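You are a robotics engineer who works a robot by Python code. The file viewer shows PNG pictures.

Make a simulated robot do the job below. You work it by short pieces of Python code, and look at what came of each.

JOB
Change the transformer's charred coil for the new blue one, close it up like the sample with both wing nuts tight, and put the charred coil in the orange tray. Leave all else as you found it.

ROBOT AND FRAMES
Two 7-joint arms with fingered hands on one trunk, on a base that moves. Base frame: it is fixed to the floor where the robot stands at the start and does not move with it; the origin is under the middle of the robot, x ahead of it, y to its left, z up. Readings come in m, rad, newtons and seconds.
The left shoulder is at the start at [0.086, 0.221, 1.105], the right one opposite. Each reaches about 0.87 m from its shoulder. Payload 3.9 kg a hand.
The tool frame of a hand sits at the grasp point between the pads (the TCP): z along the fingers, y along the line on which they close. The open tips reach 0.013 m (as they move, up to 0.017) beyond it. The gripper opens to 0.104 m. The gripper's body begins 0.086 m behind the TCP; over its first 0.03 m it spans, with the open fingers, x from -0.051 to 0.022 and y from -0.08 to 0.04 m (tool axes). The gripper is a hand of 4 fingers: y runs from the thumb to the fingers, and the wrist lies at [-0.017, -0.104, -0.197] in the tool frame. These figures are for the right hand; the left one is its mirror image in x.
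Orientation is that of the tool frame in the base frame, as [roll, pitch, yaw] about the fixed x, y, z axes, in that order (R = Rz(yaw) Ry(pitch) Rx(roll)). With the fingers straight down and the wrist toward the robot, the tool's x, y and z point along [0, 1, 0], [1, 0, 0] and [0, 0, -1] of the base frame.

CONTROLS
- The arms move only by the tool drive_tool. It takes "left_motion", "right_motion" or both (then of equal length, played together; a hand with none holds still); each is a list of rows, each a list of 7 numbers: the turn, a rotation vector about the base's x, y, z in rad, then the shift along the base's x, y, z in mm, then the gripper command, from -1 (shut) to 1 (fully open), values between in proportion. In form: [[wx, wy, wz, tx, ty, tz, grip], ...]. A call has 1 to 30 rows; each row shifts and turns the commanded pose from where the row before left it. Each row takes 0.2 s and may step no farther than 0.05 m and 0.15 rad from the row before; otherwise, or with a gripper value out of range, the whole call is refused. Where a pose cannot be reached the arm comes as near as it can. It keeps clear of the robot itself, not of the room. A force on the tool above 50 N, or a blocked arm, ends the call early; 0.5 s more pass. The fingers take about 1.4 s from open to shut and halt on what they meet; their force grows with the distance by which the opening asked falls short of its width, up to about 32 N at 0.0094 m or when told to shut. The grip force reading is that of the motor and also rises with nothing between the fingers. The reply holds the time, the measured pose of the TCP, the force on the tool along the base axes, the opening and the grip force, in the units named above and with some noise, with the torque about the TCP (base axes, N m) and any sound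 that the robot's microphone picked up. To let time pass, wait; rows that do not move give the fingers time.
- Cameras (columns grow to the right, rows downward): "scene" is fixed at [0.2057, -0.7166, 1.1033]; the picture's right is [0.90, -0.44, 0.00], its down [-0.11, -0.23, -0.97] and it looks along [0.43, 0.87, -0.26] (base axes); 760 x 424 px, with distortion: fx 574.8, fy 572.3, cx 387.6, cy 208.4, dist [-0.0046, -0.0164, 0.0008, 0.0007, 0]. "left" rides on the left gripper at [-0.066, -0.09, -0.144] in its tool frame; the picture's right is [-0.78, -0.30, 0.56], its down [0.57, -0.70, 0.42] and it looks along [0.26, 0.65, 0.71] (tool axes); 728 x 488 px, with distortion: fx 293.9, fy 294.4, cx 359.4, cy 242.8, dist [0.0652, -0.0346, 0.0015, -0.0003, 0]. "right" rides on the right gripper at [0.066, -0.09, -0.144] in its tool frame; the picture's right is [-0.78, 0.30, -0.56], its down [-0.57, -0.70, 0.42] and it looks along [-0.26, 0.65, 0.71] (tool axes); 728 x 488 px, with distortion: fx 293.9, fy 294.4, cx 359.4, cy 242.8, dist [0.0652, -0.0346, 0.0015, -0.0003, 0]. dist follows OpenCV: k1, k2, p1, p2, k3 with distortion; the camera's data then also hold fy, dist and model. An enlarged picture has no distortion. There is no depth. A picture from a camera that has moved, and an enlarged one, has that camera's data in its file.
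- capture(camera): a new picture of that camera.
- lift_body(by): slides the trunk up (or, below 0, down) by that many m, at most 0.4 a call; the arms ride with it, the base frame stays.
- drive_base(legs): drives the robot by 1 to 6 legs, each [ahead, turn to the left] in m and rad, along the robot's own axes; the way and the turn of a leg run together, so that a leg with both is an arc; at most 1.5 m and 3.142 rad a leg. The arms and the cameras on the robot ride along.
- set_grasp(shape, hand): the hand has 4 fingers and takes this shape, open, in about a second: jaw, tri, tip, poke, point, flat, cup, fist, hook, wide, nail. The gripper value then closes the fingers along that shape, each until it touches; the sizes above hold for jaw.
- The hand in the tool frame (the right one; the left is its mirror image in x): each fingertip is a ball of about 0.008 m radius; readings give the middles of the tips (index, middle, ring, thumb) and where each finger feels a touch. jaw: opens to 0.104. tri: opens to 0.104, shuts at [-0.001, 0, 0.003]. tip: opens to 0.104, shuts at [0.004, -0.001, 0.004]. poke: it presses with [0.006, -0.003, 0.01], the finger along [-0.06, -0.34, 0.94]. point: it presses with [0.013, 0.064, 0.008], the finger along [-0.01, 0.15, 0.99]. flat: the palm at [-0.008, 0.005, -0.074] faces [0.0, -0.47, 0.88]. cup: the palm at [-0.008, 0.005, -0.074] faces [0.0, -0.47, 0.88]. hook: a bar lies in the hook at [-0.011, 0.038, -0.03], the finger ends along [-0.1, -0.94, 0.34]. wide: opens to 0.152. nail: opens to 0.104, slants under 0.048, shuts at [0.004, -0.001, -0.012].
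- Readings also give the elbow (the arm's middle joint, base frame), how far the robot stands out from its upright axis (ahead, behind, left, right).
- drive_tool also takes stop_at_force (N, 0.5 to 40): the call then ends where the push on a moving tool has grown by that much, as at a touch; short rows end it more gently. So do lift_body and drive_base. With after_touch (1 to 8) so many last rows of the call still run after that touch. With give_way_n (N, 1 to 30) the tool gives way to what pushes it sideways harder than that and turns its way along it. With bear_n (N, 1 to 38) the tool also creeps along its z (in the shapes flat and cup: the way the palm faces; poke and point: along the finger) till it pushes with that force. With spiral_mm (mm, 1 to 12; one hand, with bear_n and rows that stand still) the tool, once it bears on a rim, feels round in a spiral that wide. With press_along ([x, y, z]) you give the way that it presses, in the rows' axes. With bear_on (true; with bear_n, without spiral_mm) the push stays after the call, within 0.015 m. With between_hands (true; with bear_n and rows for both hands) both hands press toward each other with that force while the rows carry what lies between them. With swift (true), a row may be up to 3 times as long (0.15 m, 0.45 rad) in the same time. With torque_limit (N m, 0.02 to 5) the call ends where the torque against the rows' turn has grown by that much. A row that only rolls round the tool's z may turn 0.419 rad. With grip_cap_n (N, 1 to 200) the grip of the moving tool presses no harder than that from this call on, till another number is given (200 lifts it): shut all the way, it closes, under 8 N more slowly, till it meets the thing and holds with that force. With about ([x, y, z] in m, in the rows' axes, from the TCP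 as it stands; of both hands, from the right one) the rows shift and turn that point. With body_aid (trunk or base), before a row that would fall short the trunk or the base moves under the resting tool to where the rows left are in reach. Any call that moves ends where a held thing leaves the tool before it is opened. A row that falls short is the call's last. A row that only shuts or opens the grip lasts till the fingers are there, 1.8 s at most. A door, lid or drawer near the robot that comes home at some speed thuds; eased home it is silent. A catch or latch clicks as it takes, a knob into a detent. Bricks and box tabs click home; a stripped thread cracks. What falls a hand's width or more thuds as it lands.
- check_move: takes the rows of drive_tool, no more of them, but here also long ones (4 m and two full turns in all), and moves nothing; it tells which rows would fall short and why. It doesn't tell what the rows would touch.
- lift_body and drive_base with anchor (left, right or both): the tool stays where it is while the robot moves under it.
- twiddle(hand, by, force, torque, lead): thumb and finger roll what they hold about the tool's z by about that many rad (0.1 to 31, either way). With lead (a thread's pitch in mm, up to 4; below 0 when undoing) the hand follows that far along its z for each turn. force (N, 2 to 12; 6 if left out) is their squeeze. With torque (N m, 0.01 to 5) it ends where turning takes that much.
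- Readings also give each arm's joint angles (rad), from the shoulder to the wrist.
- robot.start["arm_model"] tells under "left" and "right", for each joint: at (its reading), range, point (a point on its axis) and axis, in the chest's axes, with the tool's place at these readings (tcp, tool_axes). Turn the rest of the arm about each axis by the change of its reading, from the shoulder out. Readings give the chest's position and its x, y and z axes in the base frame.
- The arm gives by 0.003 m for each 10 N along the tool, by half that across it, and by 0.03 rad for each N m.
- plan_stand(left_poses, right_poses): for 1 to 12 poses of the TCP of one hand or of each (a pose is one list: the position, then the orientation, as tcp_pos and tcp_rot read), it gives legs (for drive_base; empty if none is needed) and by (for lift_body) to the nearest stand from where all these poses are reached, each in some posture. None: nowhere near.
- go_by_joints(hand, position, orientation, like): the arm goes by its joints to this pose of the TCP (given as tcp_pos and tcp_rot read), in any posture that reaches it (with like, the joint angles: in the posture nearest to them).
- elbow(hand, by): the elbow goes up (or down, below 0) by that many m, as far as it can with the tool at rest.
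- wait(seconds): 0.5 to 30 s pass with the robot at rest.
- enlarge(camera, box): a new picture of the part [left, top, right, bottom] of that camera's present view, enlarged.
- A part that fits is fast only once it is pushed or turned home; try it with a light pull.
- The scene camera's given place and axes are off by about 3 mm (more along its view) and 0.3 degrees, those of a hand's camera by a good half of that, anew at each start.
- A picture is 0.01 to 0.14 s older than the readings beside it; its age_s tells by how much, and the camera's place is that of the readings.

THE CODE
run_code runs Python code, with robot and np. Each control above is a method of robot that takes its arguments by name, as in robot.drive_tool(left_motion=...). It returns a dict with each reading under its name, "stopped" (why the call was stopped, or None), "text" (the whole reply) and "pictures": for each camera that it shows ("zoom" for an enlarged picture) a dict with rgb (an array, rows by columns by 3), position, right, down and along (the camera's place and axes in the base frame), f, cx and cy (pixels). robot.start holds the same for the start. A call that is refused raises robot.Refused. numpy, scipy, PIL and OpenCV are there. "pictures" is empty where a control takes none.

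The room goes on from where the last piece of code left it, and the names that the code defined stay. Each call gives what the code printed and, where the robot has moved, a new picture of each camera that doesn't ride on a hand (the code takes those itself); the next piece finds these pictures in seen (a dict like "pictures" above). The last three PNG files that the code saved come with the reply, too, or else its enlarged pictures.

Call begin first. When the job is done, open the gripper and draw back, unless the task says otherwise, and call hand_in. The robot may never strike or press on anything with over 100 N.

Request:
begin()

```text
The code runs in /workdir/runs/start0.
time: 0.0
left_tcp_pos: [0.5828, 0.1802, 1.0526]
left_tcp_rot: [3.141, 0.0, 1.571]
left_contact_force: [0.1, -0.2, 0.3]
left_ft_torque: [0.0, -0.01, 0.01]
left_finger_gap: 0.1037
left_gripper_force: 0.1
left_shape: jaw
left_fingertips: [[-0.0115, 0.0586, 0.0024], [0.0113, 0.0609, 0.0037], [0.035, 0.0595, 0.0004], [0.0005, -0.0601, 0.0012]]
left_joint angles: [0.932, 0.922, -0.422, 2.065, 0.927, -1.806, 0.906]
left_elbow: [0.2975, 0.4072, 1.0356]
right_tcp_pos: [0.5551, -0.2841, 0.9626]
right_tcp_rot: [-3.142, -0.001, 1.57]
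right_contact_force: [0.1, -0.5, -0.1]
right_ft_torque: [0.01, 0.01, 0.0]
right_finger_gap: 0.1037
right_gripper_force: 0.2
right_shape: jaw
right_fingertips: [[0.012, 0.0595, 0.0034], [-0.0112, 0.0598, 0.0042], [-0.0356, 0.0592, 0.0001], [0.0005, -0.0603, 0.0008]]
right_joint angles: [0.435, 0.775, -0.063, 2.171, 0.693, -1.768, 0.56]
right_elbow: [0.2111, -0.4125, 0.9291]
trunk travel left (down, up): [-0.55, 0.39]
robot x, y, heading: [-0.0004, -0.0037, -0.002]
stands out: [0.661, 0.235, 0.486, 0.491]
chest position: [0.0002, 0.0009, 1.0968]
chest axes: [[1.0, 0.0, -0.0002], [0.0, 1.0, 0.0], [0.0002, 0.0, 1.0]]
at 0 s; pictures: scene
```

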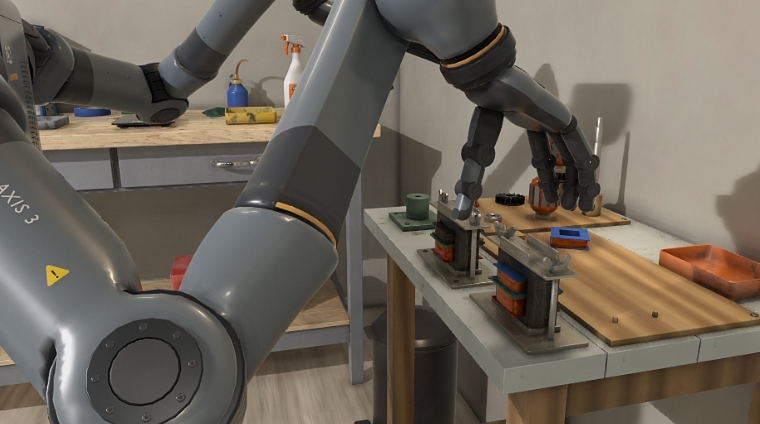

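```python
from PIL import Image
import os
print(robot.start.keys())
print(robot.start['arm_model'])
def save(p,name): Image.fromarray(p['rgb']).save(name)
r=robot.capture(camera='left'); save(r['pictures']['left'],'l.png')
r=robot.capture(camera='right'); save(r['pictures']['right'],'r.png')
print({k:v for k,v in r['pictures']['right'].items() if k!='rgb'})
r=robot.enlarge(camera='scene',box=[380,160,640,380]); save(r['pictures']['zoom'],'z.png')
print({k:v for k,v in r['pictures']['zoom'].items() if k!='rgb'}, r['pictures']['zoom']['rgb'].shape)
```

```text
dict_keys(['stopped', 'text', 'time', 'left_tcp_pos', 'left_tcp_rot', 'left_contact_force', 'left_ft_torque', 'left_finger_gap', 'left_gripper_force', 'left_shape', 'left_fingertips', 'left_joint angles', 'left_elbow', 'right_tcp_pos', 'right_tcp_rot', 'right_contact_force', 'right_ft_torque', 'right_finger_gap', 'right_gripper_force', 'right_shape', 'right_fingertips', 'right_joint angles', 'right_elbow', 'trunk travel left (down, up)', 'robot x, y, heading', 'stands out', 'chest position', 'chest axes', 'pictures', 'arm_model'])
{'left': {'at': [0.93166, 0.92241, -0.42185, 2.0642, 0.92677, -1.80607, 0.90548], 'range': [[-1.15192, 2.96706], [-0.40143, 2.56563], [-2.56563, 2.56563], [0.03491, 2.51327], [-2.86234, 2.86234], [-2.00713, 2.00713], [-3.00197, 3.00197]], 'point': [[0.0698, 0.1536, 0.0001], [0.0863, 0.2206, 0.008], [0.1429, 0.2814, -0.0172], [0.2968, 0.4084, -0.0622], [0.3613, 0.3364, -0.0035], [0.4785, 0.1971, 0.1525], [0.5116, 0.1971, 0.1086]], 'axis': [[0.0001, -0.9553, -0.2955], [0.5964, -0.2372, 0.7668], [-0.6521, -0.7002, 0.2907], [0.1828, -0.5173, -0.8361], [-0.3391, 0.7651, -0.5475], [-0.6283, -0.6173, -0.4735], [-0.6019, 0.0001, 0.7985]], 'slides': [False, False, False, False, False, False, False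], 'tcp': [0.583, 0.1803, -0.044], 'tool_axes': [[0.0001, 1.0, 0.0], [1.0, -0.0001, 0.0001], [0.0001, 0.0, -1.0]]}, 'right': {'at': [0.43389, 0.77423, -0.06336, 2.17171, 0.69255, -1.76749, 0.56043], 'range': [[-1.15192, 2.96706], [-0.40143, 2.56563], [-2.56563, 2.56563], [0.03491, 2.51327], [-2.86234, 2.86234], [-2.00713, 2.00713], [-3.00197, 3.00197]], 'point': [[0.0698, -0.1535, 0.0001], [0.0784, -0.2225, 0.0019], [0.1109, -0.281, -0.0533], [0.214, -0.4126, -0.1713], [0.2981, -0.3694, -0.1094], [0.4507, -0.3005, 0.0624], [0.4838, -0.3005, 0.0185]], 'axis': [[-0.0001, -0.9553, 0.2955], [-0.9072, -0.1243, -0.4018], [0.3741, -0.6749, -0.6361], [-0.1342, -0.7181, 0.6829], [0.5454, 0.5219, 0.6559], [0.425, -0.8467, 0.3203], [0.6019, 0.0001, -0.7986]], 'slides': [False, False, False, False, False, False, False], 'tcp': [0.5551, -0.2837, -0.1342], 'tool_axes': [[-0.0006, 1.0, -0.0004], [1.0, 0.0006, 0.0001], [0.0001, -0.0004, -1.0]]}}
{'position': array([ 0.4646, -0.2187,  1.1063]), 'right': array([ 0.2974, -0.7752,  0.5574]), 'down': array([-0.7021, -0.5732, -0.4225]), 'along': array([ 0.647 , -0.2657, -0.7147]), 'f': 293.9, 'cx': 359.4, 'cy': 242.8, 'fy': 294.4, 'dist': array([ 0.0652, -0.0346,  0.0015, -0.0003,  0.    ]), 'model': 'radial', 'age_s': 0.038}
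{'position': array([ 0.2057, -0.7166,  1.1033]), 'right': array([ 0.8969, -0.4423,  0.    ]), 'down': array([-0.1148, -0.2328, -0.9657]), 'along': array([ 0.4271,  0.8661, -0.2596]), 'f': 1095.1, 'cx': 146.5, 'cy': 92.8, 'age_s': 0.043} (422, 760, 3)
at 0 s; pictures: l.png, r.png, z.png
```

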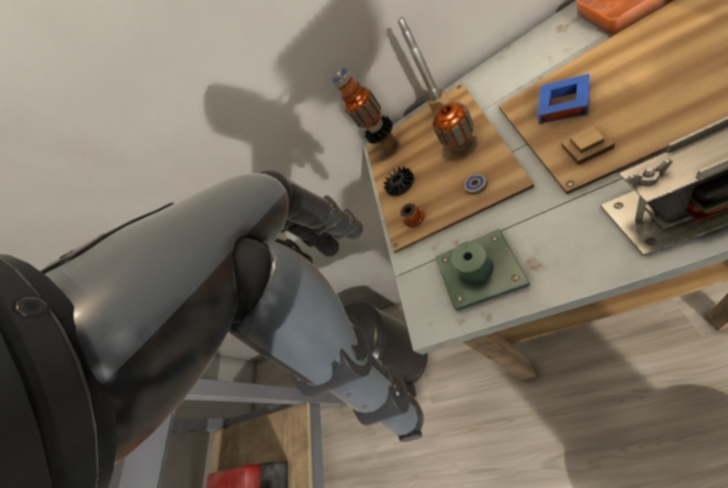

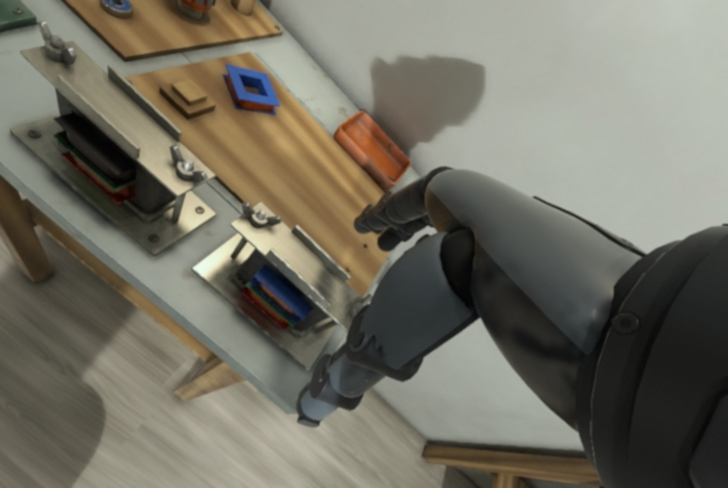

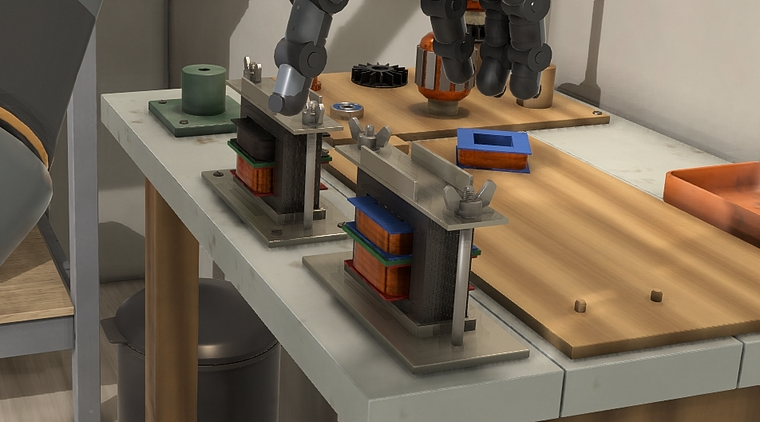

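```python
def zoom(cam,box,name):
    r=robot.enlarge(camera=cam,box=[int(b) for b in box]); p=r['pictures']['zoom']; save(p,name); return p
zA=zoom('scene',[400,180,530,300],'z1.png')
zB=zoom('scene',[460,215,600,360],'z2.png')
zC=zoom('right',[0,10,240,260],'z3.png')
```

```text
at 0 s; pictures: z1.png, z2.png, z3.png
```

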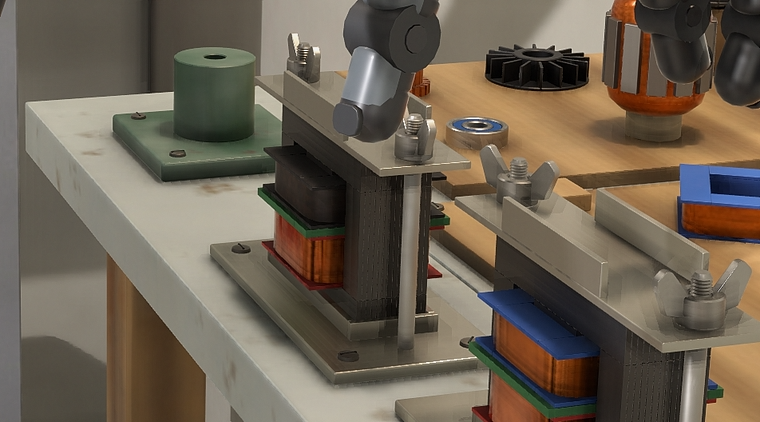

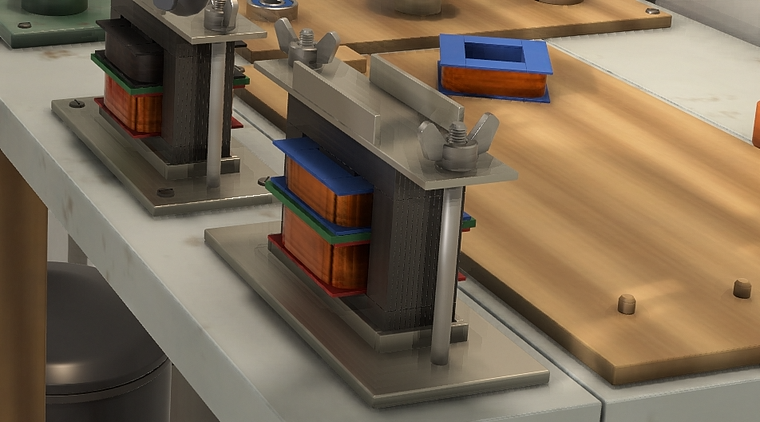

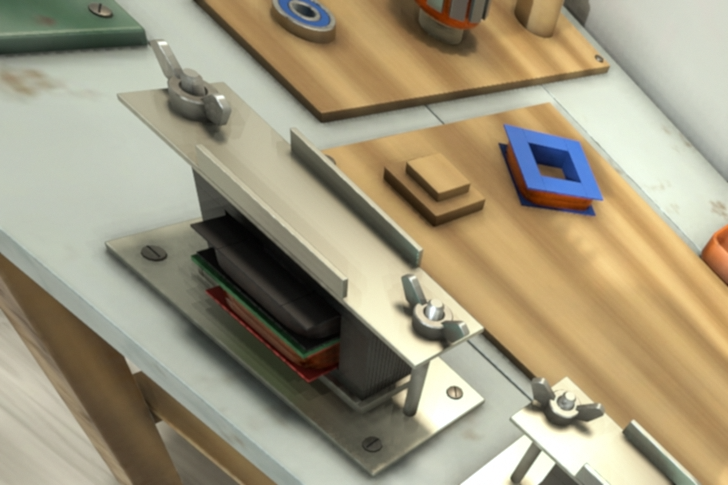

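```python
import cv2
from scipy.spatial.transform import Rotation as Rot
np.set_printoptions(precision=4,suppress=True,linewidth=150)
def ray(p,uv):
    u,v=uv
    fy=p.get('fy',p['f'])
    if 'dist' in p and p['dist'] is not None:
        K=np.array([[p['f'],0,p['cx']],[0,fy,p['cy']],[0,0,1]])
        x,y=cv2.undistortPoints(np.array([[[u,v]]],float),K,np.array(p['dist'],float))[0,0]
    else:
        x=(u-p['cx'])/p['f']; y=(v-p['cy'])/fy
    d=np.array(p['right'])*x+np.array(p['down'])*y+np.array(p['along'])
    return np.array(p['position'],float),d/np.linalg.norm(d)
def proj(p,X):
    X=np.atleast_2d(np.array(X,float))-np.array(p['position'])
    c=np.stack([X@np.array(p['right']),X@np.array(p['down']),X@np.array(p['along'])],1)
    fy=p.get('fy',p['f'])
    K=np.array([[p['f'],0,p['cx']],[0,fy,p['cy']],[0,0,1]])
    d=np.array(p['dist'],float) if 'dist' in p else np.zeros(5)
    uv,_=cv2.projectPoints(c.reshape(-1,1,3),np.zeros(3),np.zeros(3),K,d)
    uv=uv.reshape(-1,2)
    return uv if len(uv)>1 else uv[0]
def onz(p,uv,z):
    o,d=ray(p,uv); return o+d*(z-o[2])/d[2]
def tri(*obs):
    A=np.zeros((3,3));b=np.zeros(3);rs=[]
    for p,uv in obs:
        o,d=ray(p,uv);M=np.eye(3)-np.outer(d,d);A+=M;b+=M@o;rs.append((o,M))
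    X=np.linalg.solve(A,b)
    return X,np.array([np.linalg.norm(M@(X-o)) for o,M in rs])*1000
print('near stud top',tri((zA,(414,117)),(zC,(434,305))))
print('far stud top',tri((zA,(304,45)),(zC,(190,74))))
print('screw near front',tri((zA,(348,355)),(zC,(373,443))))
print('screw far front',tri((zA,(241,248)),(zC,(153,253))))
print('screw near back',tri((zA,(468,341)),(zC,(455,393))))
print('bar corner near front',tri((zA,(381,171)),(zC,(412,366))))
print('bar corner near back',tri((zA,(470,162)),(zC,(482,327))))
print('bar corner far front',tri((zA,(255,77)),(zC,(118,95))))
print('sample far stud',tri((zA,(519,160)),(zC,(567,396))))
print('blue corners',tri((zB,(440,34)),(zC,(504,124))),tri((zB,(552,73)),(zC,(602,197))),tri((zB,(440,62)),(zC,(520,187))),tri((zB,(545,40)),(zC,(578,140))))
```

```text
near stud top (array([ 0.6054, -0.149 ,  0.9124]), array([0.5127, 0.5127]))
far stud top (array([ 0.6266, -0.0406,  0.9131]), array([0.436, 0.436]))
screw near front (array([ 0.5823, -0.1481,  0.8262]), array([0.1743, 0.1743]))
screw far front (array([ 0.6041, -0.0318,  0.8271]), array([0.2801, 0.2801]))
screw near back (array([ 0.6278, -0.1578,  0.827 ]), array([0.0931, 0.0931]))
bar corner near front (array([ 0.5875, -0.1556,  0.8966]), array([0.728, 0.728]))
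bar corner near back (array([ 0.6211, -0.1621,  0.8973]), array([0.3765, 0.3765]))
bar corner far front (array([ 0.6117, -0.0276,  0.8985]), array([0.2764, 0.2764]))
sample far stud (array([ 0.6065, -0.2075,  0.912 ]), array([0.6861, 0.6861]))
blue corners (array([ 0.809 , -0.0637,  0.8443]), array([0.5564, 0.5564])) (array([ 0.8167, -0.1369,  0.8431]), array([0.2332, 0.2332])) (array([ 0.7736, -0.101 ,  0.8431]), array([2.7881, 2.7881])) (array([ 0.8504, -0.0974,  0.8444]), array([0.8472, 0.8472]))
at 0 s; pictures: none, as the robot has not moved
```

```python
S={'last':robot.start}
GR={'left':1.0,'right':1.0}
def upd(r):
    if 'right_tcp_pos' in r: S['last']=r
    return r
def pose(h):
    r=S['last']; return np.array(r[h+'_tcp_pos'],float),Rot.from_euler('xyz',r[h+'_tcp_rot'])
def Rdown(yaw_deg=0):
    # fingers down; yaw 0: tool y along base +x
    return Rot.from_euler('z',yaw_deg,degrees=True)*Rot.from_matrix(np.array([[0,1,0],[1,0,0],[0,0,-1.]]).T)
def mkrows(h,pos=None,R=None,grip=None,step=0.03,astep=0.12,n=None):
    p0,R0=pose(h)
    dp=np.zeros(3) if pos is None else np.array(pos,float)-p0
    w=np.zeros(3) if R is None else (R*R0.inv()).as_rotvec()
    if n is None: n=max(1,int(np.ceil(np.linalg.norm(dp)/step)),int(np.ceil(np.linalg.norm(w)/astep)))
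    g=GR[h] if grip is None else grip
    return [list(w/n)+list(dp/n*1000)+[g] for _ in range(n)]
def brief(r,h):
    p=np.array(r[h+'_tcp_pos']);R=Rot.from_euler('xyz',r[h+'_tcp_rot'])
    e=(R*Rdown(0).inv()).as_euler('xyz',degrees=True)
    print(f"t={r['time']} {h} pos {p} rel-down {e.round(1)} F {r[h+'_contact_force']} T {r[h+'_ft_torque']} gap {r[h+'_finger_gap']} gF {r[h+'_gripper_force']} stop={r['stopped']}")
def drive(h,rows,quiet=False,**kw):
    r=None
    for i in range(0,len(rows),30):
        r=upd(robot.drive_tool(**{h+'_motion':[[float(x) for x in row] for row in rows[i:i+30]]},**kw))
        GR[h]=rows[min(i+29,len(rows)-1)][6]
        if r['stopped']: break
    if not quiet: brief(r,h)
    return r
def goto(h,pos=None,R=None,grip=None,step=0.03,astep=0.12,n=None,quiet=False,**kw):
    return drive(h,mkrows(h,pos,R,grip,step,astep,n),quiet=quiet,**kw)
def check(h,pos=None,R=None):
    rows=mkrows(h,pos,R,step=0.05,astep=0.15)
    r=robot.check_move(**{h+'_motion':[[float(x) for x in row] for row in rows[:30]]}); print(r['text'])
def cap(cam,name=None):
    p=robot.capture(camera=cam)['pictures'][cam]
    if name: save(p,name)
    return p
check('right',[0.60,-0.20,1.02],Rdown(0))
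r=goto('right',[0.555,-0.284,1.02],Rdown(0))
r=goto('right',[0.62,-0.22,1.02],Rdown(0))
print(r['text'])
r=goto('left',[0.62,0.06,1.03],Rdown(0))
pR1=cap('right','r.png');pL1=cap('left','l.png')
```

```text
every row is in reach
right fingertips at the last pose, as now bent (base frame): [[0.659, -0.188, 1.017], [0.66, -0.211, 1.016], [0.659, -0.235, 1.02], [0.54, -0.2, 1.019]]
t=0.9 right pos [ 0.555  -0.2819  1.0205] rel-down [-0.1 -0.  -0. ] F [0.4, 0.7, 0.8] T [-0.01, 0.01, -0.01] gap 0.1037 gF 0.1 stop=None
t=2.0 right pos [ 0.6213 -0.2202  1.0226] rel-down [0.  0.1 0. ] F [-0.1, -0.1, -1.1] T [0.0, 0.05, 0.0] gap 0.104 gF 0.0 stop=None
time: 2.0
left_tcp_pos: [0.5831, 0.1806, 1.0522]
left_tcp_rot: [3.141, 0.0, 1.571]
left_contact_force: [-0.7, 0.2, -0.3]
left_ft_torque: [-0.02, -0.01, 0.02]
left_finger_gap: 0.1037
left_gripper_force: 0.0
left_shape: jaw
left_fingertips: [[-0.0115, 0.0586, 0.0024], [0.0113, 0.0609, 0.0037], [0.035, 0.0595, 0.0004], [0.0005, -0.0601, 0.0012]]
left_joint angles: [0.93, 0.923, -0.424, 2.065, 0.925, -1.805, 0.906]
left_elbow: [0.2953, 0.4093, 1.033]
right_tcp_pos: [0.6213, -0.2202, 1.0226]
right_tcp_rot: [-3.139, 0.0, 1.571]
right_contact_force: [-0.1, -0.1, -1.1]
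right_ft_torque: [0.0, 0.05, 0.0]
right_finger_gap: 0.104
right_gripper_force: 0.0
right_shape: jaw
right_fingertips: [[0.012, 0.0595, 0.0034], [-0.0112, 0.0598, 0.0042], [-0.0351, 0.0603, 0.0005], [0.0005, -0.0603, 0.0008]]
right_joint angles: [0.838, 0.864, -0.358, 1.932, 0.822, -1.728, 0.733]
right_elbow: [0.2887, -0.4036, 1.0079]
right joints allow a turn about the tool's z of: [2.443, -2.269]
trunk travel left (down, up): [-0.55, 0.39]
robot x, y, heading: [-0.0004, -0.0037, -0.002]
stands out: [0.698, 0.235, 0.487, 0.483]
chest position: [0.0007, 0.0007, 1.0978]
chest axes: [[1.0, 0.0002, -0.0004], [-0.0002, 1.0, -0.0003], [0.0004, 0.0003, 1.0]]
t=3.6 left pos [0.6185 0.0571 1.0322] rel-down [ 0. -0.  0.] F [0.3, 0.2, 0.5] T [-0.02, -0.03, 0.01] gap 0.1037 gF 0.0 stop=None
at 4 s; pictures: scene, r.png, l.png
```

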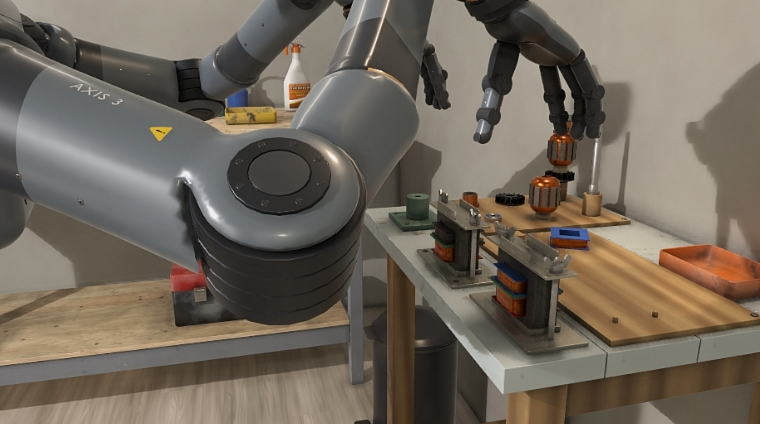

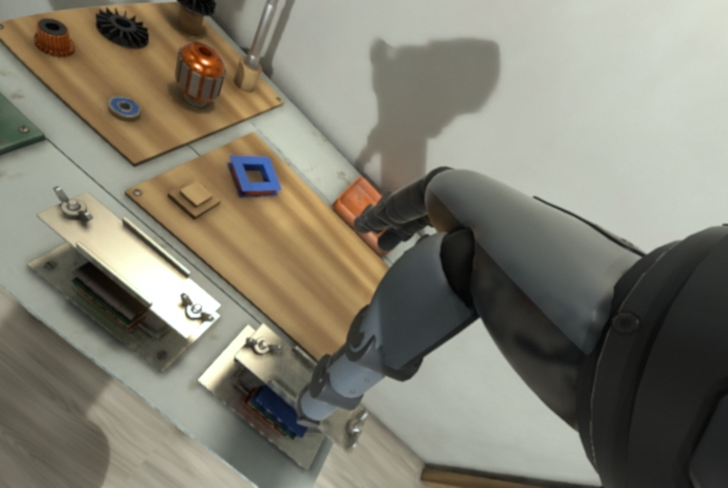

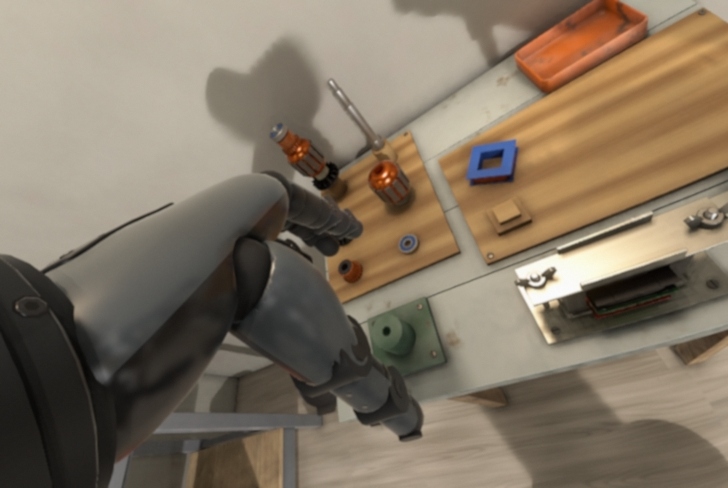

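```python
from PIL import ImageDraw
def zoomat(cam,X,half=60,name=None,p=None):
    p=p or cap(cam)
    u,v=proj(p,X); H,W=p['rgb'].shape[:2]
    hw=half*W/H
    l=int(np.clip(u-hw,0,W-2*hw)); t=int(np.clip(v-half,0,H-2*half))
    r=robot.enlarge(camera=cam,box=[l,t,int(l+2*hw),int(t+2*half)]); z=r['pictures']['zoom']
    if name: save(z,name)
    return z
zL=zoomat('left',[0.616,-0.095,0.87],80,'z1.png')
zR=zoomat('right',[0.616,-0.095,0.87],95,'z2.png')
zL2=zoomat('left',[0.78,-0.08,0.84],60,'z3.png')
```

```text
at 4 s; pictures: z1.png, z2.png, z3.png
```

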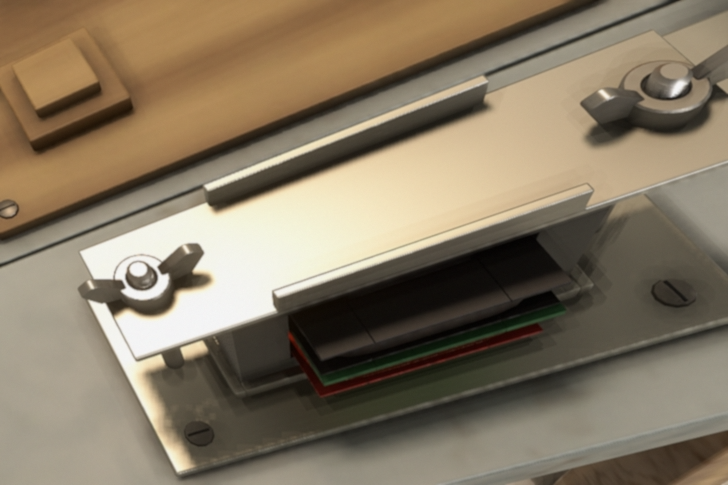

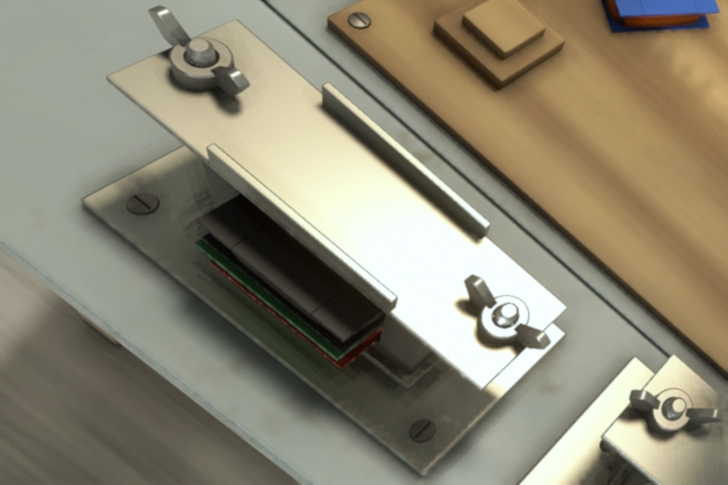

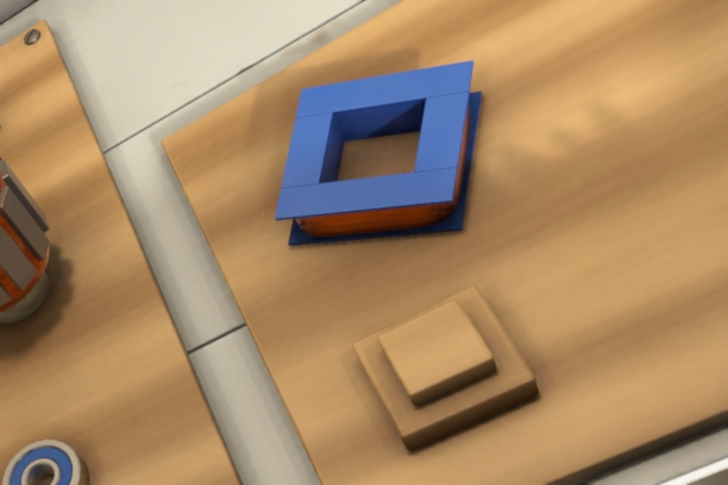

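```python
def T(n,*o):
    X,e=tri(*o); print(n,X,e.round(1)); return X
sL=T('stud L (far)',(zL,(139,268)),(zR,(199,46)))
sR=T('stud R (near)',(zL,(671,72)),(zR,(508,311)))
b1=T('bar L front',(zL,(137,359)),(zR,(107,76)))
b2=T('bar L back',(zL,(80,252)),(zR,(237,19)))
b3=T('bar R back',(zL,(655,31)),(zR,(565,306)))
T('rib front L top',(zL,(274,291)),(zR,(213,145)))
T('rib front R top',(zL,(588,185)),(zR,(396,298)))
T('rib back L top',(zL,(205,186)),(zR,(329,84)))
T('rib back R top',(zL,(484,76)),(zR,(490,227)))
T('screw L front',(zL,(198,433)),(zR,(143,204)))
T('screw R front',(zL,(673,293)),(zR,(421,431)))
T('base L front',(zL,(179,474)),(zR,(82,201)))
T('coil top L front',(zL,(320,360)),(zR,(200,219)))
T('coil top R front',(zL,(572,285)),(zR,(343,343)))
T('green L front',(zL,(326,385)),(zR,(195,243)))
T('green R front',(zL,(567,308)),(zR,(340,361)))
T('board screw',(zL,(8,209)),(zR,(359,20)))
T('block top front L',(zL,(34,110)),(zR,(463,13)))
T('block top front R',(zL,(98,80)),(zR,(506,51)))
T('block base front R',(zL,(131,97)),(zR,(498,77)))
zR2=zoomat('right',[0.78,-0.08,0.84],60,'z1.png')
z4=zoom('scene',[540,215,600,255],'z2.png')
z5=zoom('scene',[590,230,760,340],'z3.png')
```

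```text
stud L (far) [ 0.6279 -0.0398  0.9138] [1.7 1.7]
stud R (near) [ 0.6065 -0.1484  0.9142] [1.9 1.9]
bar L front [ 0.6132 -0.0259  0.8984] [2.1 2.1]
bar L back [ 0.6468 -0.0323  0.8981] [2.1 2.1]
bar R back [ 0.6201 -0.1611  0.9015] [2.3 2.3]
rib front L top [ 0.608  -0.0605  0.9094] [1.8 1.8]
rib front R top [ 0.5958 -0.1219  0.91  ] [2.1 2.1]
rib back L top [ 0.6399 -0.0668  0.9088] [1.9 1.9]
rib back R top [ 0.6275 -0.1285  0.9094] [1.7 1.7]
screw L front [ 0.6058 -0.0306  0.8256] [2. 2.]
screw R front [ 0.5825 -0.1475  0.8274] [2.2 2.2]
base L front [ 0.5981 -0.0182  0.8252] [2.1 2.1]
coil top L front [ 0.597  -0.0627  0.8784] [2.4 2.4]
coil top R front [ 0.5857 -0.1151  0.8786] [2.2 2.2]
green L front [ 0.5941 -0.0621  0.8632] [2.4 2.4]
green R front [ 0.5843 -0.1159  0.8627] [1.9 1.9]
board screw [ 0.7041 -0.0277  0.8302] [1.9 1.9]
block top front L [ 0.7248 -0.0568  0.8465] [1.9 1.9]
block top front R [ 0.7196 -0.0801  0.8483] [2. 2.]
block base front R [ 0.7086 -0.0846  0.8449] [2.2 2.2]
at 4 s; pictures: z1.png, z2.png, z3.png
```

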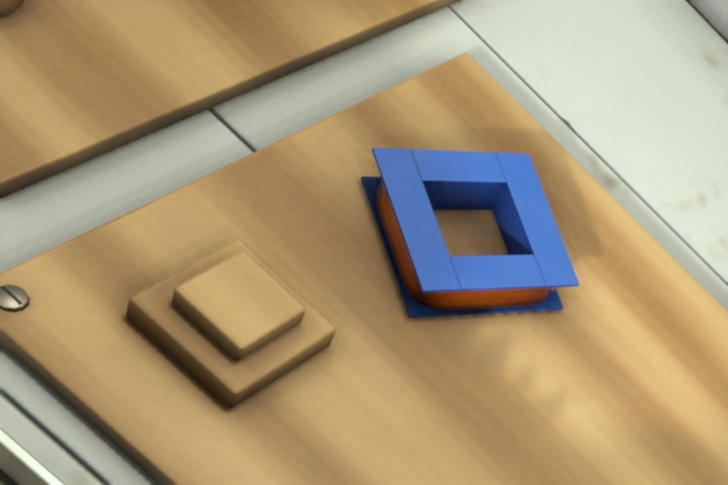

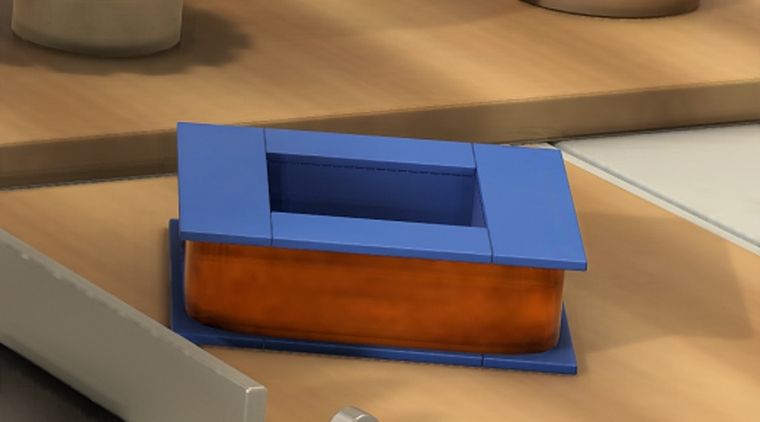

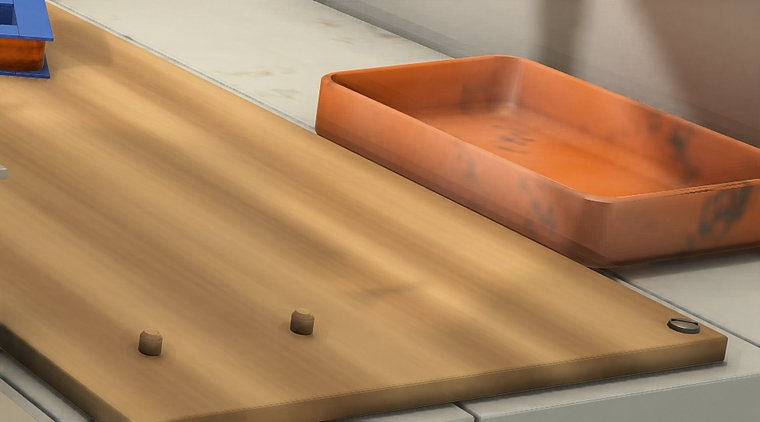

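```python
c1=T('c far-left',(zR2,(373,148)),(z4,(177,123)))
c2=T('c far-right',(zR2,(529,154)),(z4,(563,151)))
c3=T('c near-right',(zR2,(578,285)),(z4,(586,261)))
c4=T('c near-left',(zR2,(420,291)),(z4,(180,232)))
h1=T('h far-left',(zR2,(424,180)),(z4,(266,153)))
h2=T('h far-right',(zR2,(507,183)),(z4,(476,169)))
h3=T('h near-right',(zR2,(533,254)),(z4,(486,228)))
h4=T('h near-left',(zR2,(450,256)),(z4,(270,211)))
T('bottom near-left',(zR2,(409,315)),(z4,(172,329)))
T('bottom near-right',(zR2,(563,308)),(z4,(577,367)))
for a,b in [(c1,c2),(c2,c3),(c3,c4),(c4,c1),(h1,h2),(h2,h3),(h3,h4),(h4,h1)]:
    d=b-a; print(round(np.linalg.norm(d)*1000,1),round(np.degrees(np.arctan2(d[1],d[0])),1))
for n,uv in [('peg1',(150,351)),('peg2',(302,330)),('board corner',(727,338))]: print(n,onz(z5,uv,0.828))
for uv in [(320,78),(510,55),(600,202)]: print('tray',onz(z5,uv,0.845))
print(onz(z5,(316,134),0.82),onz(z5,(600,268),0.82))
```

```text
c far-left [ 0.8109 -0.0628  0.8446] [0.7 0.7]
c far-right [ 0.8522 -0.0979  0.8443] [0.5 0.5]
c near-right [ 0.8162 -0.1382  0.8445] [0.4 0.4]
c near-left [ 0.7756 -0.1027  0.8441] [0.3 0.3]
h far-left [ 0.8125 -0.0802  0.8447] [0.9 0.9]
h far-right [ 0.8342 -0.0992  0.8445] [0.7 0.7]
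h near-right [ 0.8153 -0.1206  0.8444] [0.6 0.6]
h near-left [ 0.7931 -0.102   0.8447] [0.7 0.7]
bottom near-left [ 0.7758 -0.1028  0.8299] [0.6 0.6]
bottom near-right [ 0.8167 -0.1382  0.8291] [0.6 0.6]
54.1 -40.4
54.0 -131.7
53.9 138.8
53.3 48.5
28.9 -41.2
28.6 -131.5
29.0 140.0
29.2 48.4
peg1 [ 0.6692 -0.3231  0.828 ]
peg2 [ 0.7185 -0.3326  0.828 ]
board corner [ 0.8222 -0.3895  0.828 ]
tray [ 0.8654 -0.2166  0.845 ]
tray [ 0.9503 -0.2298  0.845 ]
tray [ 0.8442 -0.3347  0.845 ]
[ 0.8751 -0.2106  0.82  ] [ 0.8543 -0.3321  0.82  ]
at 4 s; pictures: none, as the robot has not moved
```

```python
pS=cap('scene')
zs1=zoomat('scene',[0.6054,-0.149,0.905],25,'z1.png',pS)
zs2=zoomat('scene',[0.585,-0.316,0.905],25,'z2.png',pS)
zs3=zoomat('scene',[0.616,-0.095,0.87],50,'z3.png',pS)
print(zs1['f'],zs2['f'],zs3['f'])
```

```text
4820.8 4828.8 2412.4
at 4 s; pictures: z1.png, z2.png, z3.png
```

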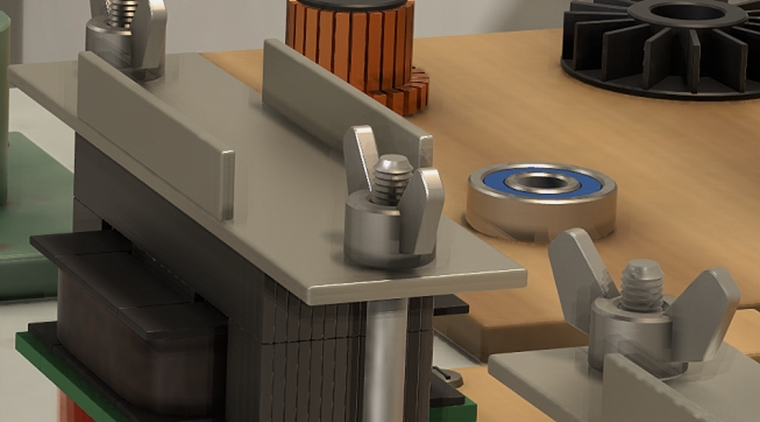

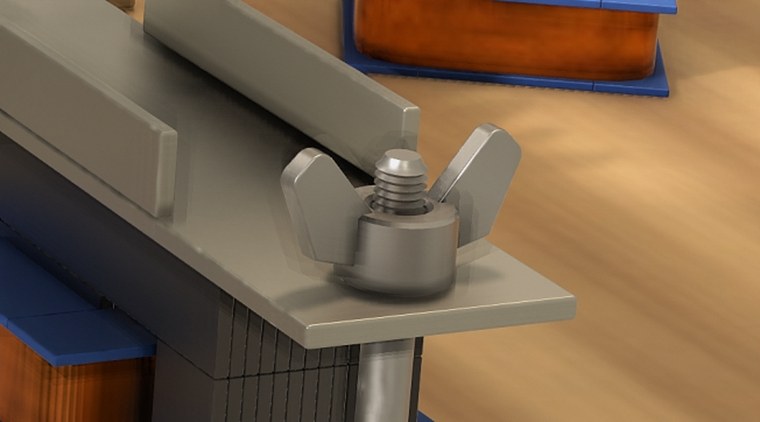

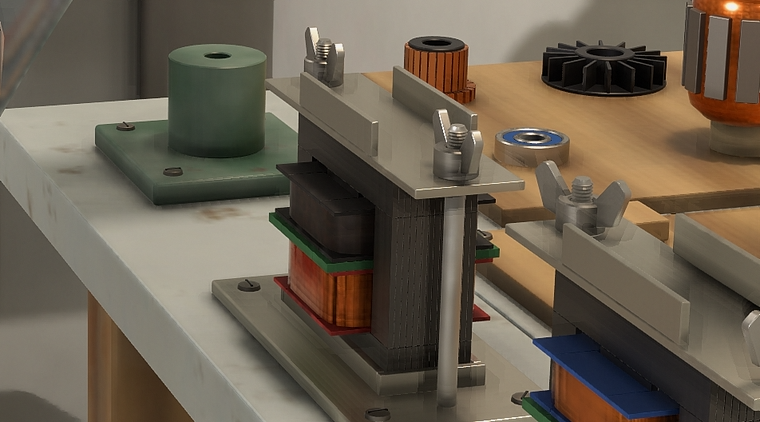

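```python
r=upd(robot.set_grasp(shape='tip',hand='right')); GR['right']=1.0
print(r['right_fingertips'],r['right_finger_gap'])
for g in [0.0,-0.5,-0.75]:
    r=drive('right',[[0,0,0,0,0,0,g]]); print(g,r['right_fingertips'],r['right_finger_gap'])
pS=cap('scene'); zoomat('scene',pose('right')[0]+[0,0,0.02],80,'z1.png',pS)
cap('right','r.png');cap('left','l.png')
```

```text
[[0.0122, 0.0576, 0.0039], [-0.0109, -0.0031, -0.0451], [-0.03, -0.0067, -0.05], [0.0005, -0.0603, 0.0008]] 0.0981
t=6.2 right pos [ 0.622  -0.2214  1.0218] rel-down [ 0.1 -0.   0. ] F [-0.5, 0.0, -0.1] T [0.01, -0.02, 0.0] gap 0.0502 gF 0.1 stop=None
0.0 [[0.0098, 0.0328, 0.005], [-0.011, -0.0038, -0.0464], [-0.0301, -0.0065, -0.0544], [0.0003, -0.0347, 0.0033]] 0.0502
t=7.7 right pos [ 0.622  -0.2214  1.0218] rel-down [ 0.1 -0.   0. ] F [0.3, 0.3, 0.1] T [-0.01, 0.0, 0.01] gap 0.0252 gF 0.1 stop=None
-0.5 [[0.0084, 0.0196, 0.0038], [-0.011, -0.0038, -0.0464], [-0.0301, -0.0065, -0.0544], [-0.0007, -0.0204, 0.0031]] 0.0252
t=8.9 right pos [ 0.622  -0.2214  1.0218] rel-down [ 0.1 -0.   0. ] F [-0.9, -0.3, 0.6] T [-0.01, -0.05, 0.05] gap 0.0132 gF 0.0 stop=None
-0.75 [[0.008, 0.0129, 0.0043], [-0.011, -0.0038, -0.0464], [-0.0301, -0.0065, -0.0544], [0.0001, -0.0152, 0.0036]] 0.0132
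at 9 s; pictures: scene, z1.png, r.png, l.png
```

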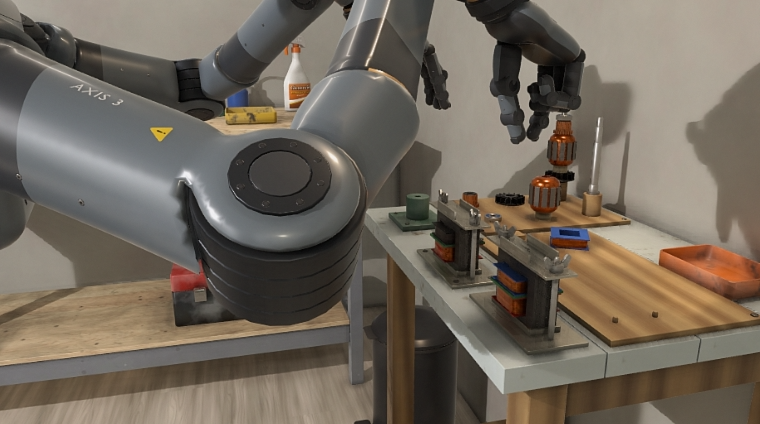

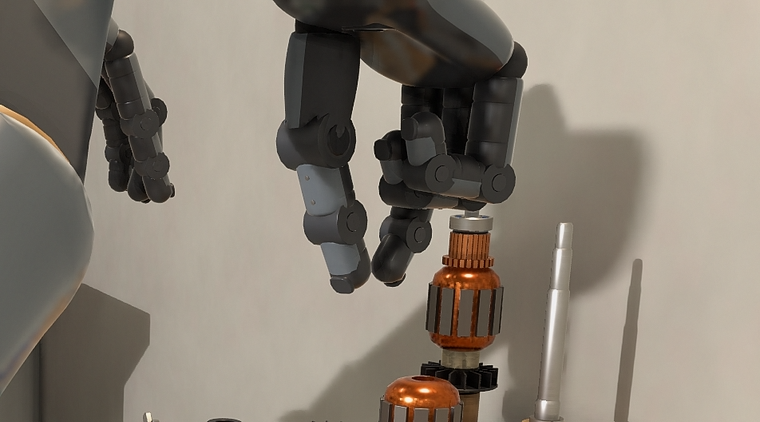

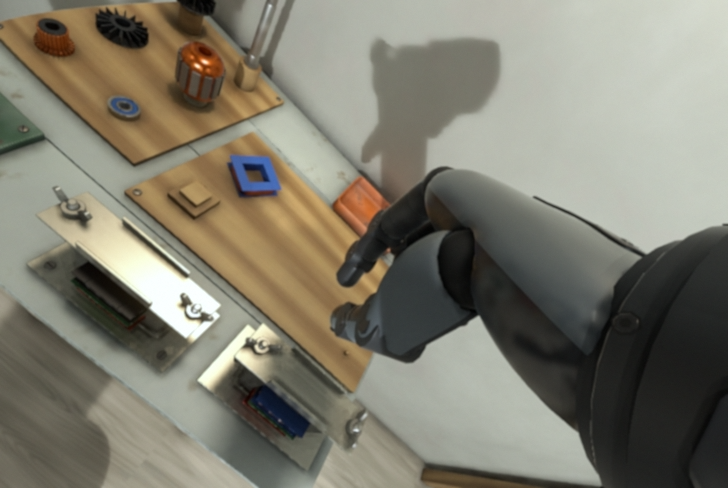

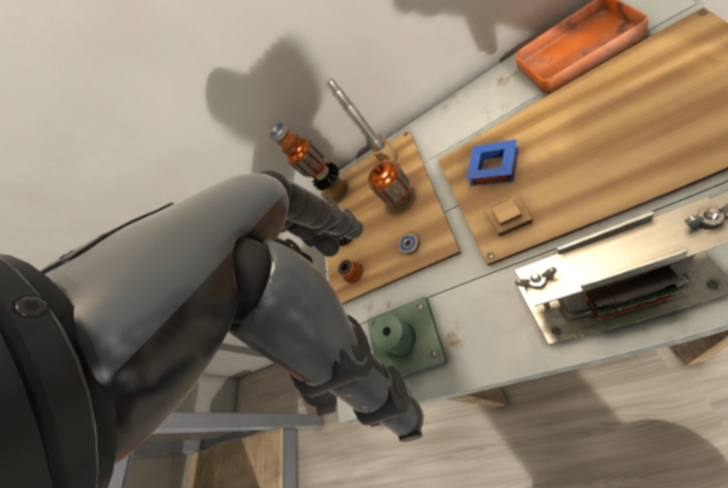

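```python
import time
views=[]
def tiles(cam,nx=3,ny=3):
    p=cap(cam); H,W=p['rgb'].shape[:2]; out=[]
    for j in range(ny):
        for i in range(nx):
            box=[int(i*W/nx),int(j*H/ny),int((i+1)*W/nx),int((j+1)*H/ny)]
            out.append(robot.enlarge(camera=cam,box=box)['pictures']['zoom'])
    return dict(cam=cam,full=p,tiles=out)
def Rt(yaw=0,pitch=0,roll=0):
    # pitch>0 about base y (after yaw)
    return Rot.from_euler('z',yaw,degrees=True)*Rot.from_euler('y',pitch,degrees=True)*Rot.from_euler('x',roll,degrees=True)*Rdown(0)
t0=time.time()
views.append(tiles('scene',3,2)); views.append(tiles('right')); views.append(tiles('left'))
print(time.time()-t0)
r=goto('left',[0.60,0.16,1.05],Rdown(0))
for pos,R in [([0.70,-0.22,1.0],Rt(0,15)),([0.68,-0.15,1.0],Rt(-40,0)),([0.66,-0.25,1.0],Rt(35,0))]:
    check('right',pos,R)
    r=goto('right',pos,R); upd(robot.wait(seconds=0.5))
    views.append(tiles('right')); save(views[-1]['full'],f'v{len(views)}.png')
```

```text
18.868232250213623
t=10.2 left pos [0.5996 0.1608 1.0483] rel-down [-0.1 -0.1  0. ] F [0.4, -0.2, 0.6] T [0.01, 0.02, 0.01] gap 0.1037 gF 0.0 stop=None
every row is in reach
right fingertips at the last pose, as now bent (base frame): [[0.71, -0.213, 0.99], [0.708, -0.232, 1.043], [0.706, -0.251, 1.052], [0.683, -0.221, 0.999]]
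t=11.3 right pos [ 0.7015 -0.2202  0.9985] rel-down [-0.1 15.3  0.1] F [0.2, -0.7, -0.4] T [-0.01, -0.03, 0.01] gap 0.0139 gF 0.0 stop=None
every row is in reach
right fingertips at the last pose, as now bent (base frame): [[0.692, -0.153, 0.995], [0.667, -0.157, 1.045], [0.652, -0.169, 1.053], [0.665, -0.141, 0.996]]
t=13.7 right pos [ 0.678  -0.1505  1.0001] rel-down [  0.1  -0.4 -40.2] F [0.8, 0.4, 0.3] T [-0.03, 0.01, -0.01] gap 0.0139 gF 0.0 stop=None
every row is in reach
right fingertips at the last pose, as now bent (base frame): [[0.666, -0.236, 0.995], [0.664, -0.26, 1.045], [0.671, -0.278, 1.053], [0.648, -0.258, 0.996]]
t=16.7 right pos [ 0.6605 -0.2492  0.9989] rel-down [-0.3  0.1 35.2] F [-0.5, -0.1, -0.1] T [0.0, 0.03, 0.01] gap 0.0139 gF 0.2 stop=None
at 17 s; pictures: scene, v4.png, v5.png, v6.png
```

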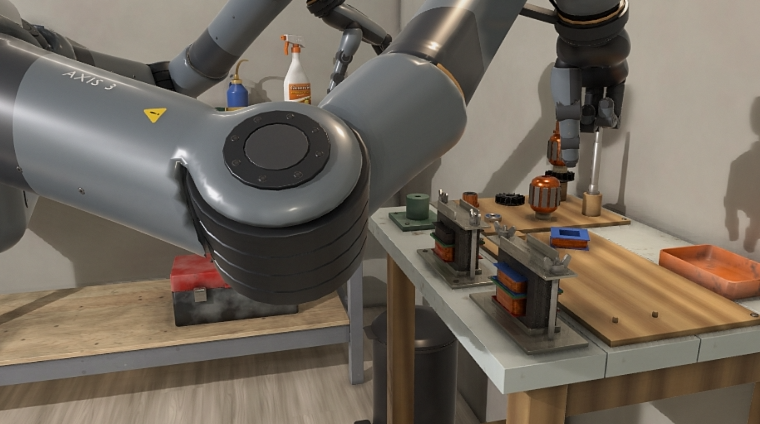

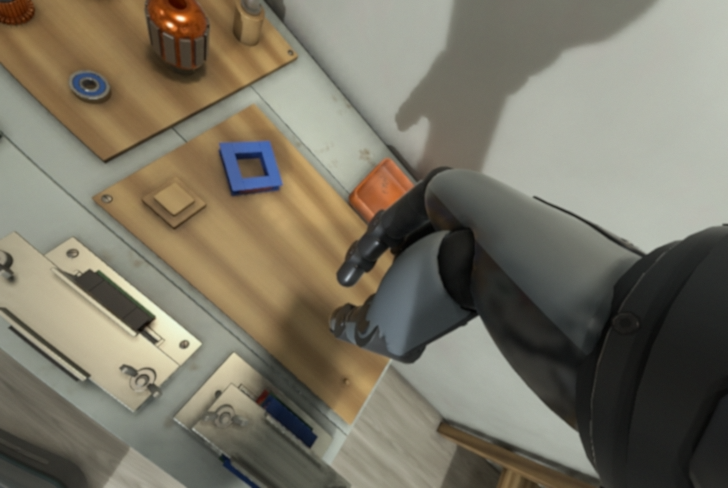

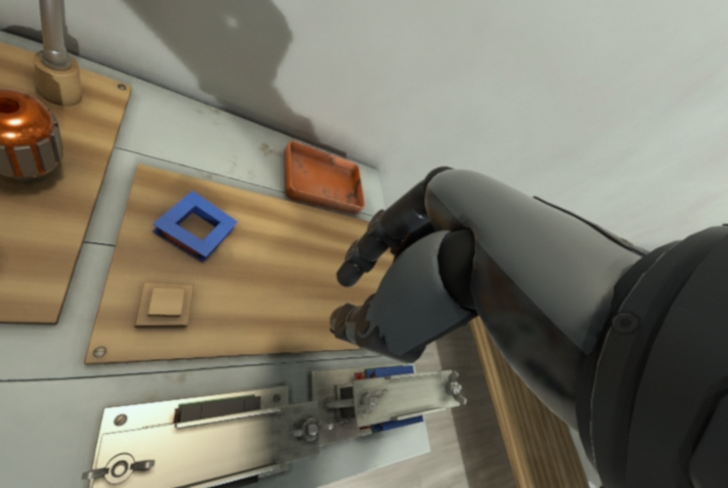

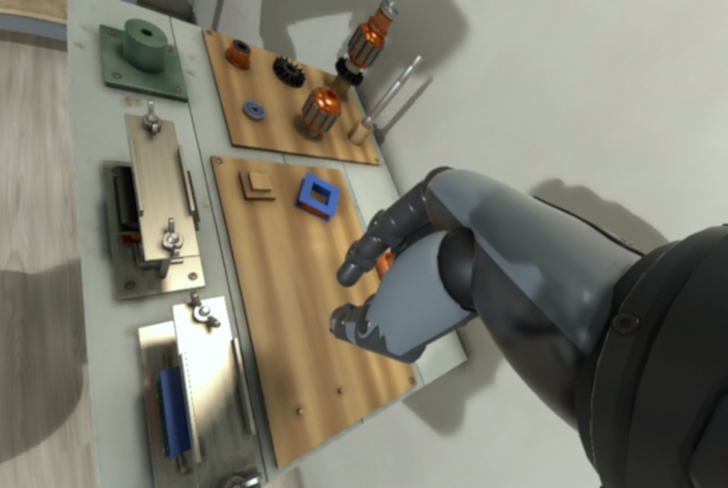

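```python
for pos,R in [([0.62,-0.15,0.97],Rt(-10,0)),([0.72,-0.18,0.96],Rt(60,0)),([0.60,-0.26,1.0],Rt(0,10,-15))]:
    r=goto('right',pos,R); upd(robot.wait(seconds=0.5))
    views.append(tiles('right')); save(views[-1]['full'],f'v{len(views)}.png')
r=goto('right',[0.58,-0.36,1.03],Rt(0))
r=upd(robot.set_grasp(shape='tip',hand='left')); GR['left']=1.0
r=drive('left',[[0,0,0,0,0,0,-0.75]])
for pos,R in [([0.62,0.0,1.0],Rt(0,10)),([0.64,-0.02,1.0],Rt(-40,0)),([0.62,-0.05,1.0],Rt(30,0)),([0.58,0.03,0.97],Rt(-20,0,15))]:
    check('left',pos,R)
    r=goto('left',pos,R); upd(robot.wait(seconds=0.5))
    views.append(tiles('left')); save(views[-1]['full'],f'v{len(views)}.png')
```

```text
t=19.1 right pos [ 0.6207 -0.15    0.9698] rel-down [  0.2  -0.1 -10.2] F [0.5, 0.1, 0.0] T [0.0, 0.01, -0.01] gap 0.0139 gF 0.1 stop=None
t=22.3 right pos [ 0.7175 -0.1798  0.9602] rel-down [-0.1 -0.  60.1] F [0.1, 0.8, 1.2] T [0.03, 0.02, 0.01] gap 0.0139 gF 0.0 stop=None
t=25.0 right pos [ 0.6004 -0.2622  1.0013] rel-down [-15.1   9.9  -0.2] F [0.4, 0.3, -0.4] T [0.01, -0.01, 0.01] gap 0.0139 gF 0.1 stop=None
t=26.8 right pos [ 0.5808 -0.3598  1.0279] rel-down [-0.1 -0.1  0.1] F [0.4, 0.0, -0.9] T [-0.02, -0.01, 0.02] gap 0.0139 gF 0.0 stop=None
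t=29.8 left pos [0.5992 0.16   1.0477] rel-down [ 0. -0.  0.] F [-0.6, -0.4, -1.0] T [-0.02, 0.01, 0.02] gap 0.0115 gF 0.1 stop=None
every row is in reach
left fingertips at the last pose, as now bent (base frame): [[0.634, -0.005, 0.995], [0.627, 0.014, 1.046], [0.625, 0.033, 1.055], [0.607, 0.003, 1.001]]
t=31.5 left pos [0.6217 0.0013 0.9994] rel-down [ 0.1 10.3  0. ] F [-0.5, -0.8, -0.8] T [0.0, 0.01, 0.02] gap 0.0115 gF 0.1 stop=None
every row is in reach
left fingertips at the last pose, as now bent (base frame): [[0.645, -0.034, 0.998], [0.645, -0.009, 1.047], [0.654, 0.008, 1.056], [0.629, -0.009, 0.999]]
t=33.7 left pos [ 0.6411 -0.0187  1.0025] rel-down [  0.    0.1 -40.4] F [0.4, 0.0, 0.1] T [0.02, 0.0, 0.03] gap 0.0115 gF 0.0 stop=None
every row is in reach
left fingertips at the last pose, as now bent (base frame): [[0.635, -0.051, 0.995], [0.612, -0.043, 1.044], [0.599, -0.029, 1.053], [0.607, -0.058, 0.996]]
t=36.9 left pos [ 0.6186 -0.0531  0.9996] rel-down [ 0.2  0.1 30.6] F [0.1, 0.2, 0.5] T [0.03, 0.02, -0.02] gap 0.0115 gF 0.0 stop=None
every row is in reach
left fingertips at the last pose, as now bent (base frame): [[0.59, 0.02, 0.965], [0.577, 0.031, 1.017], [0.578, 0.047, 1.031], [0.566, 0.037, 0.968]]
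t=39.3 left pos [0.5794 0.0294 0.971 ] rel-down [ 15.2  -0.3 -20.3] F [0.3, 0.3, 0.1] T [-0.01, 0.0, 0.01] gap 0.0115 gF 0.0 stop=None
at 40 s; pictures: scene, v11.png, v12.png, v13.png
```

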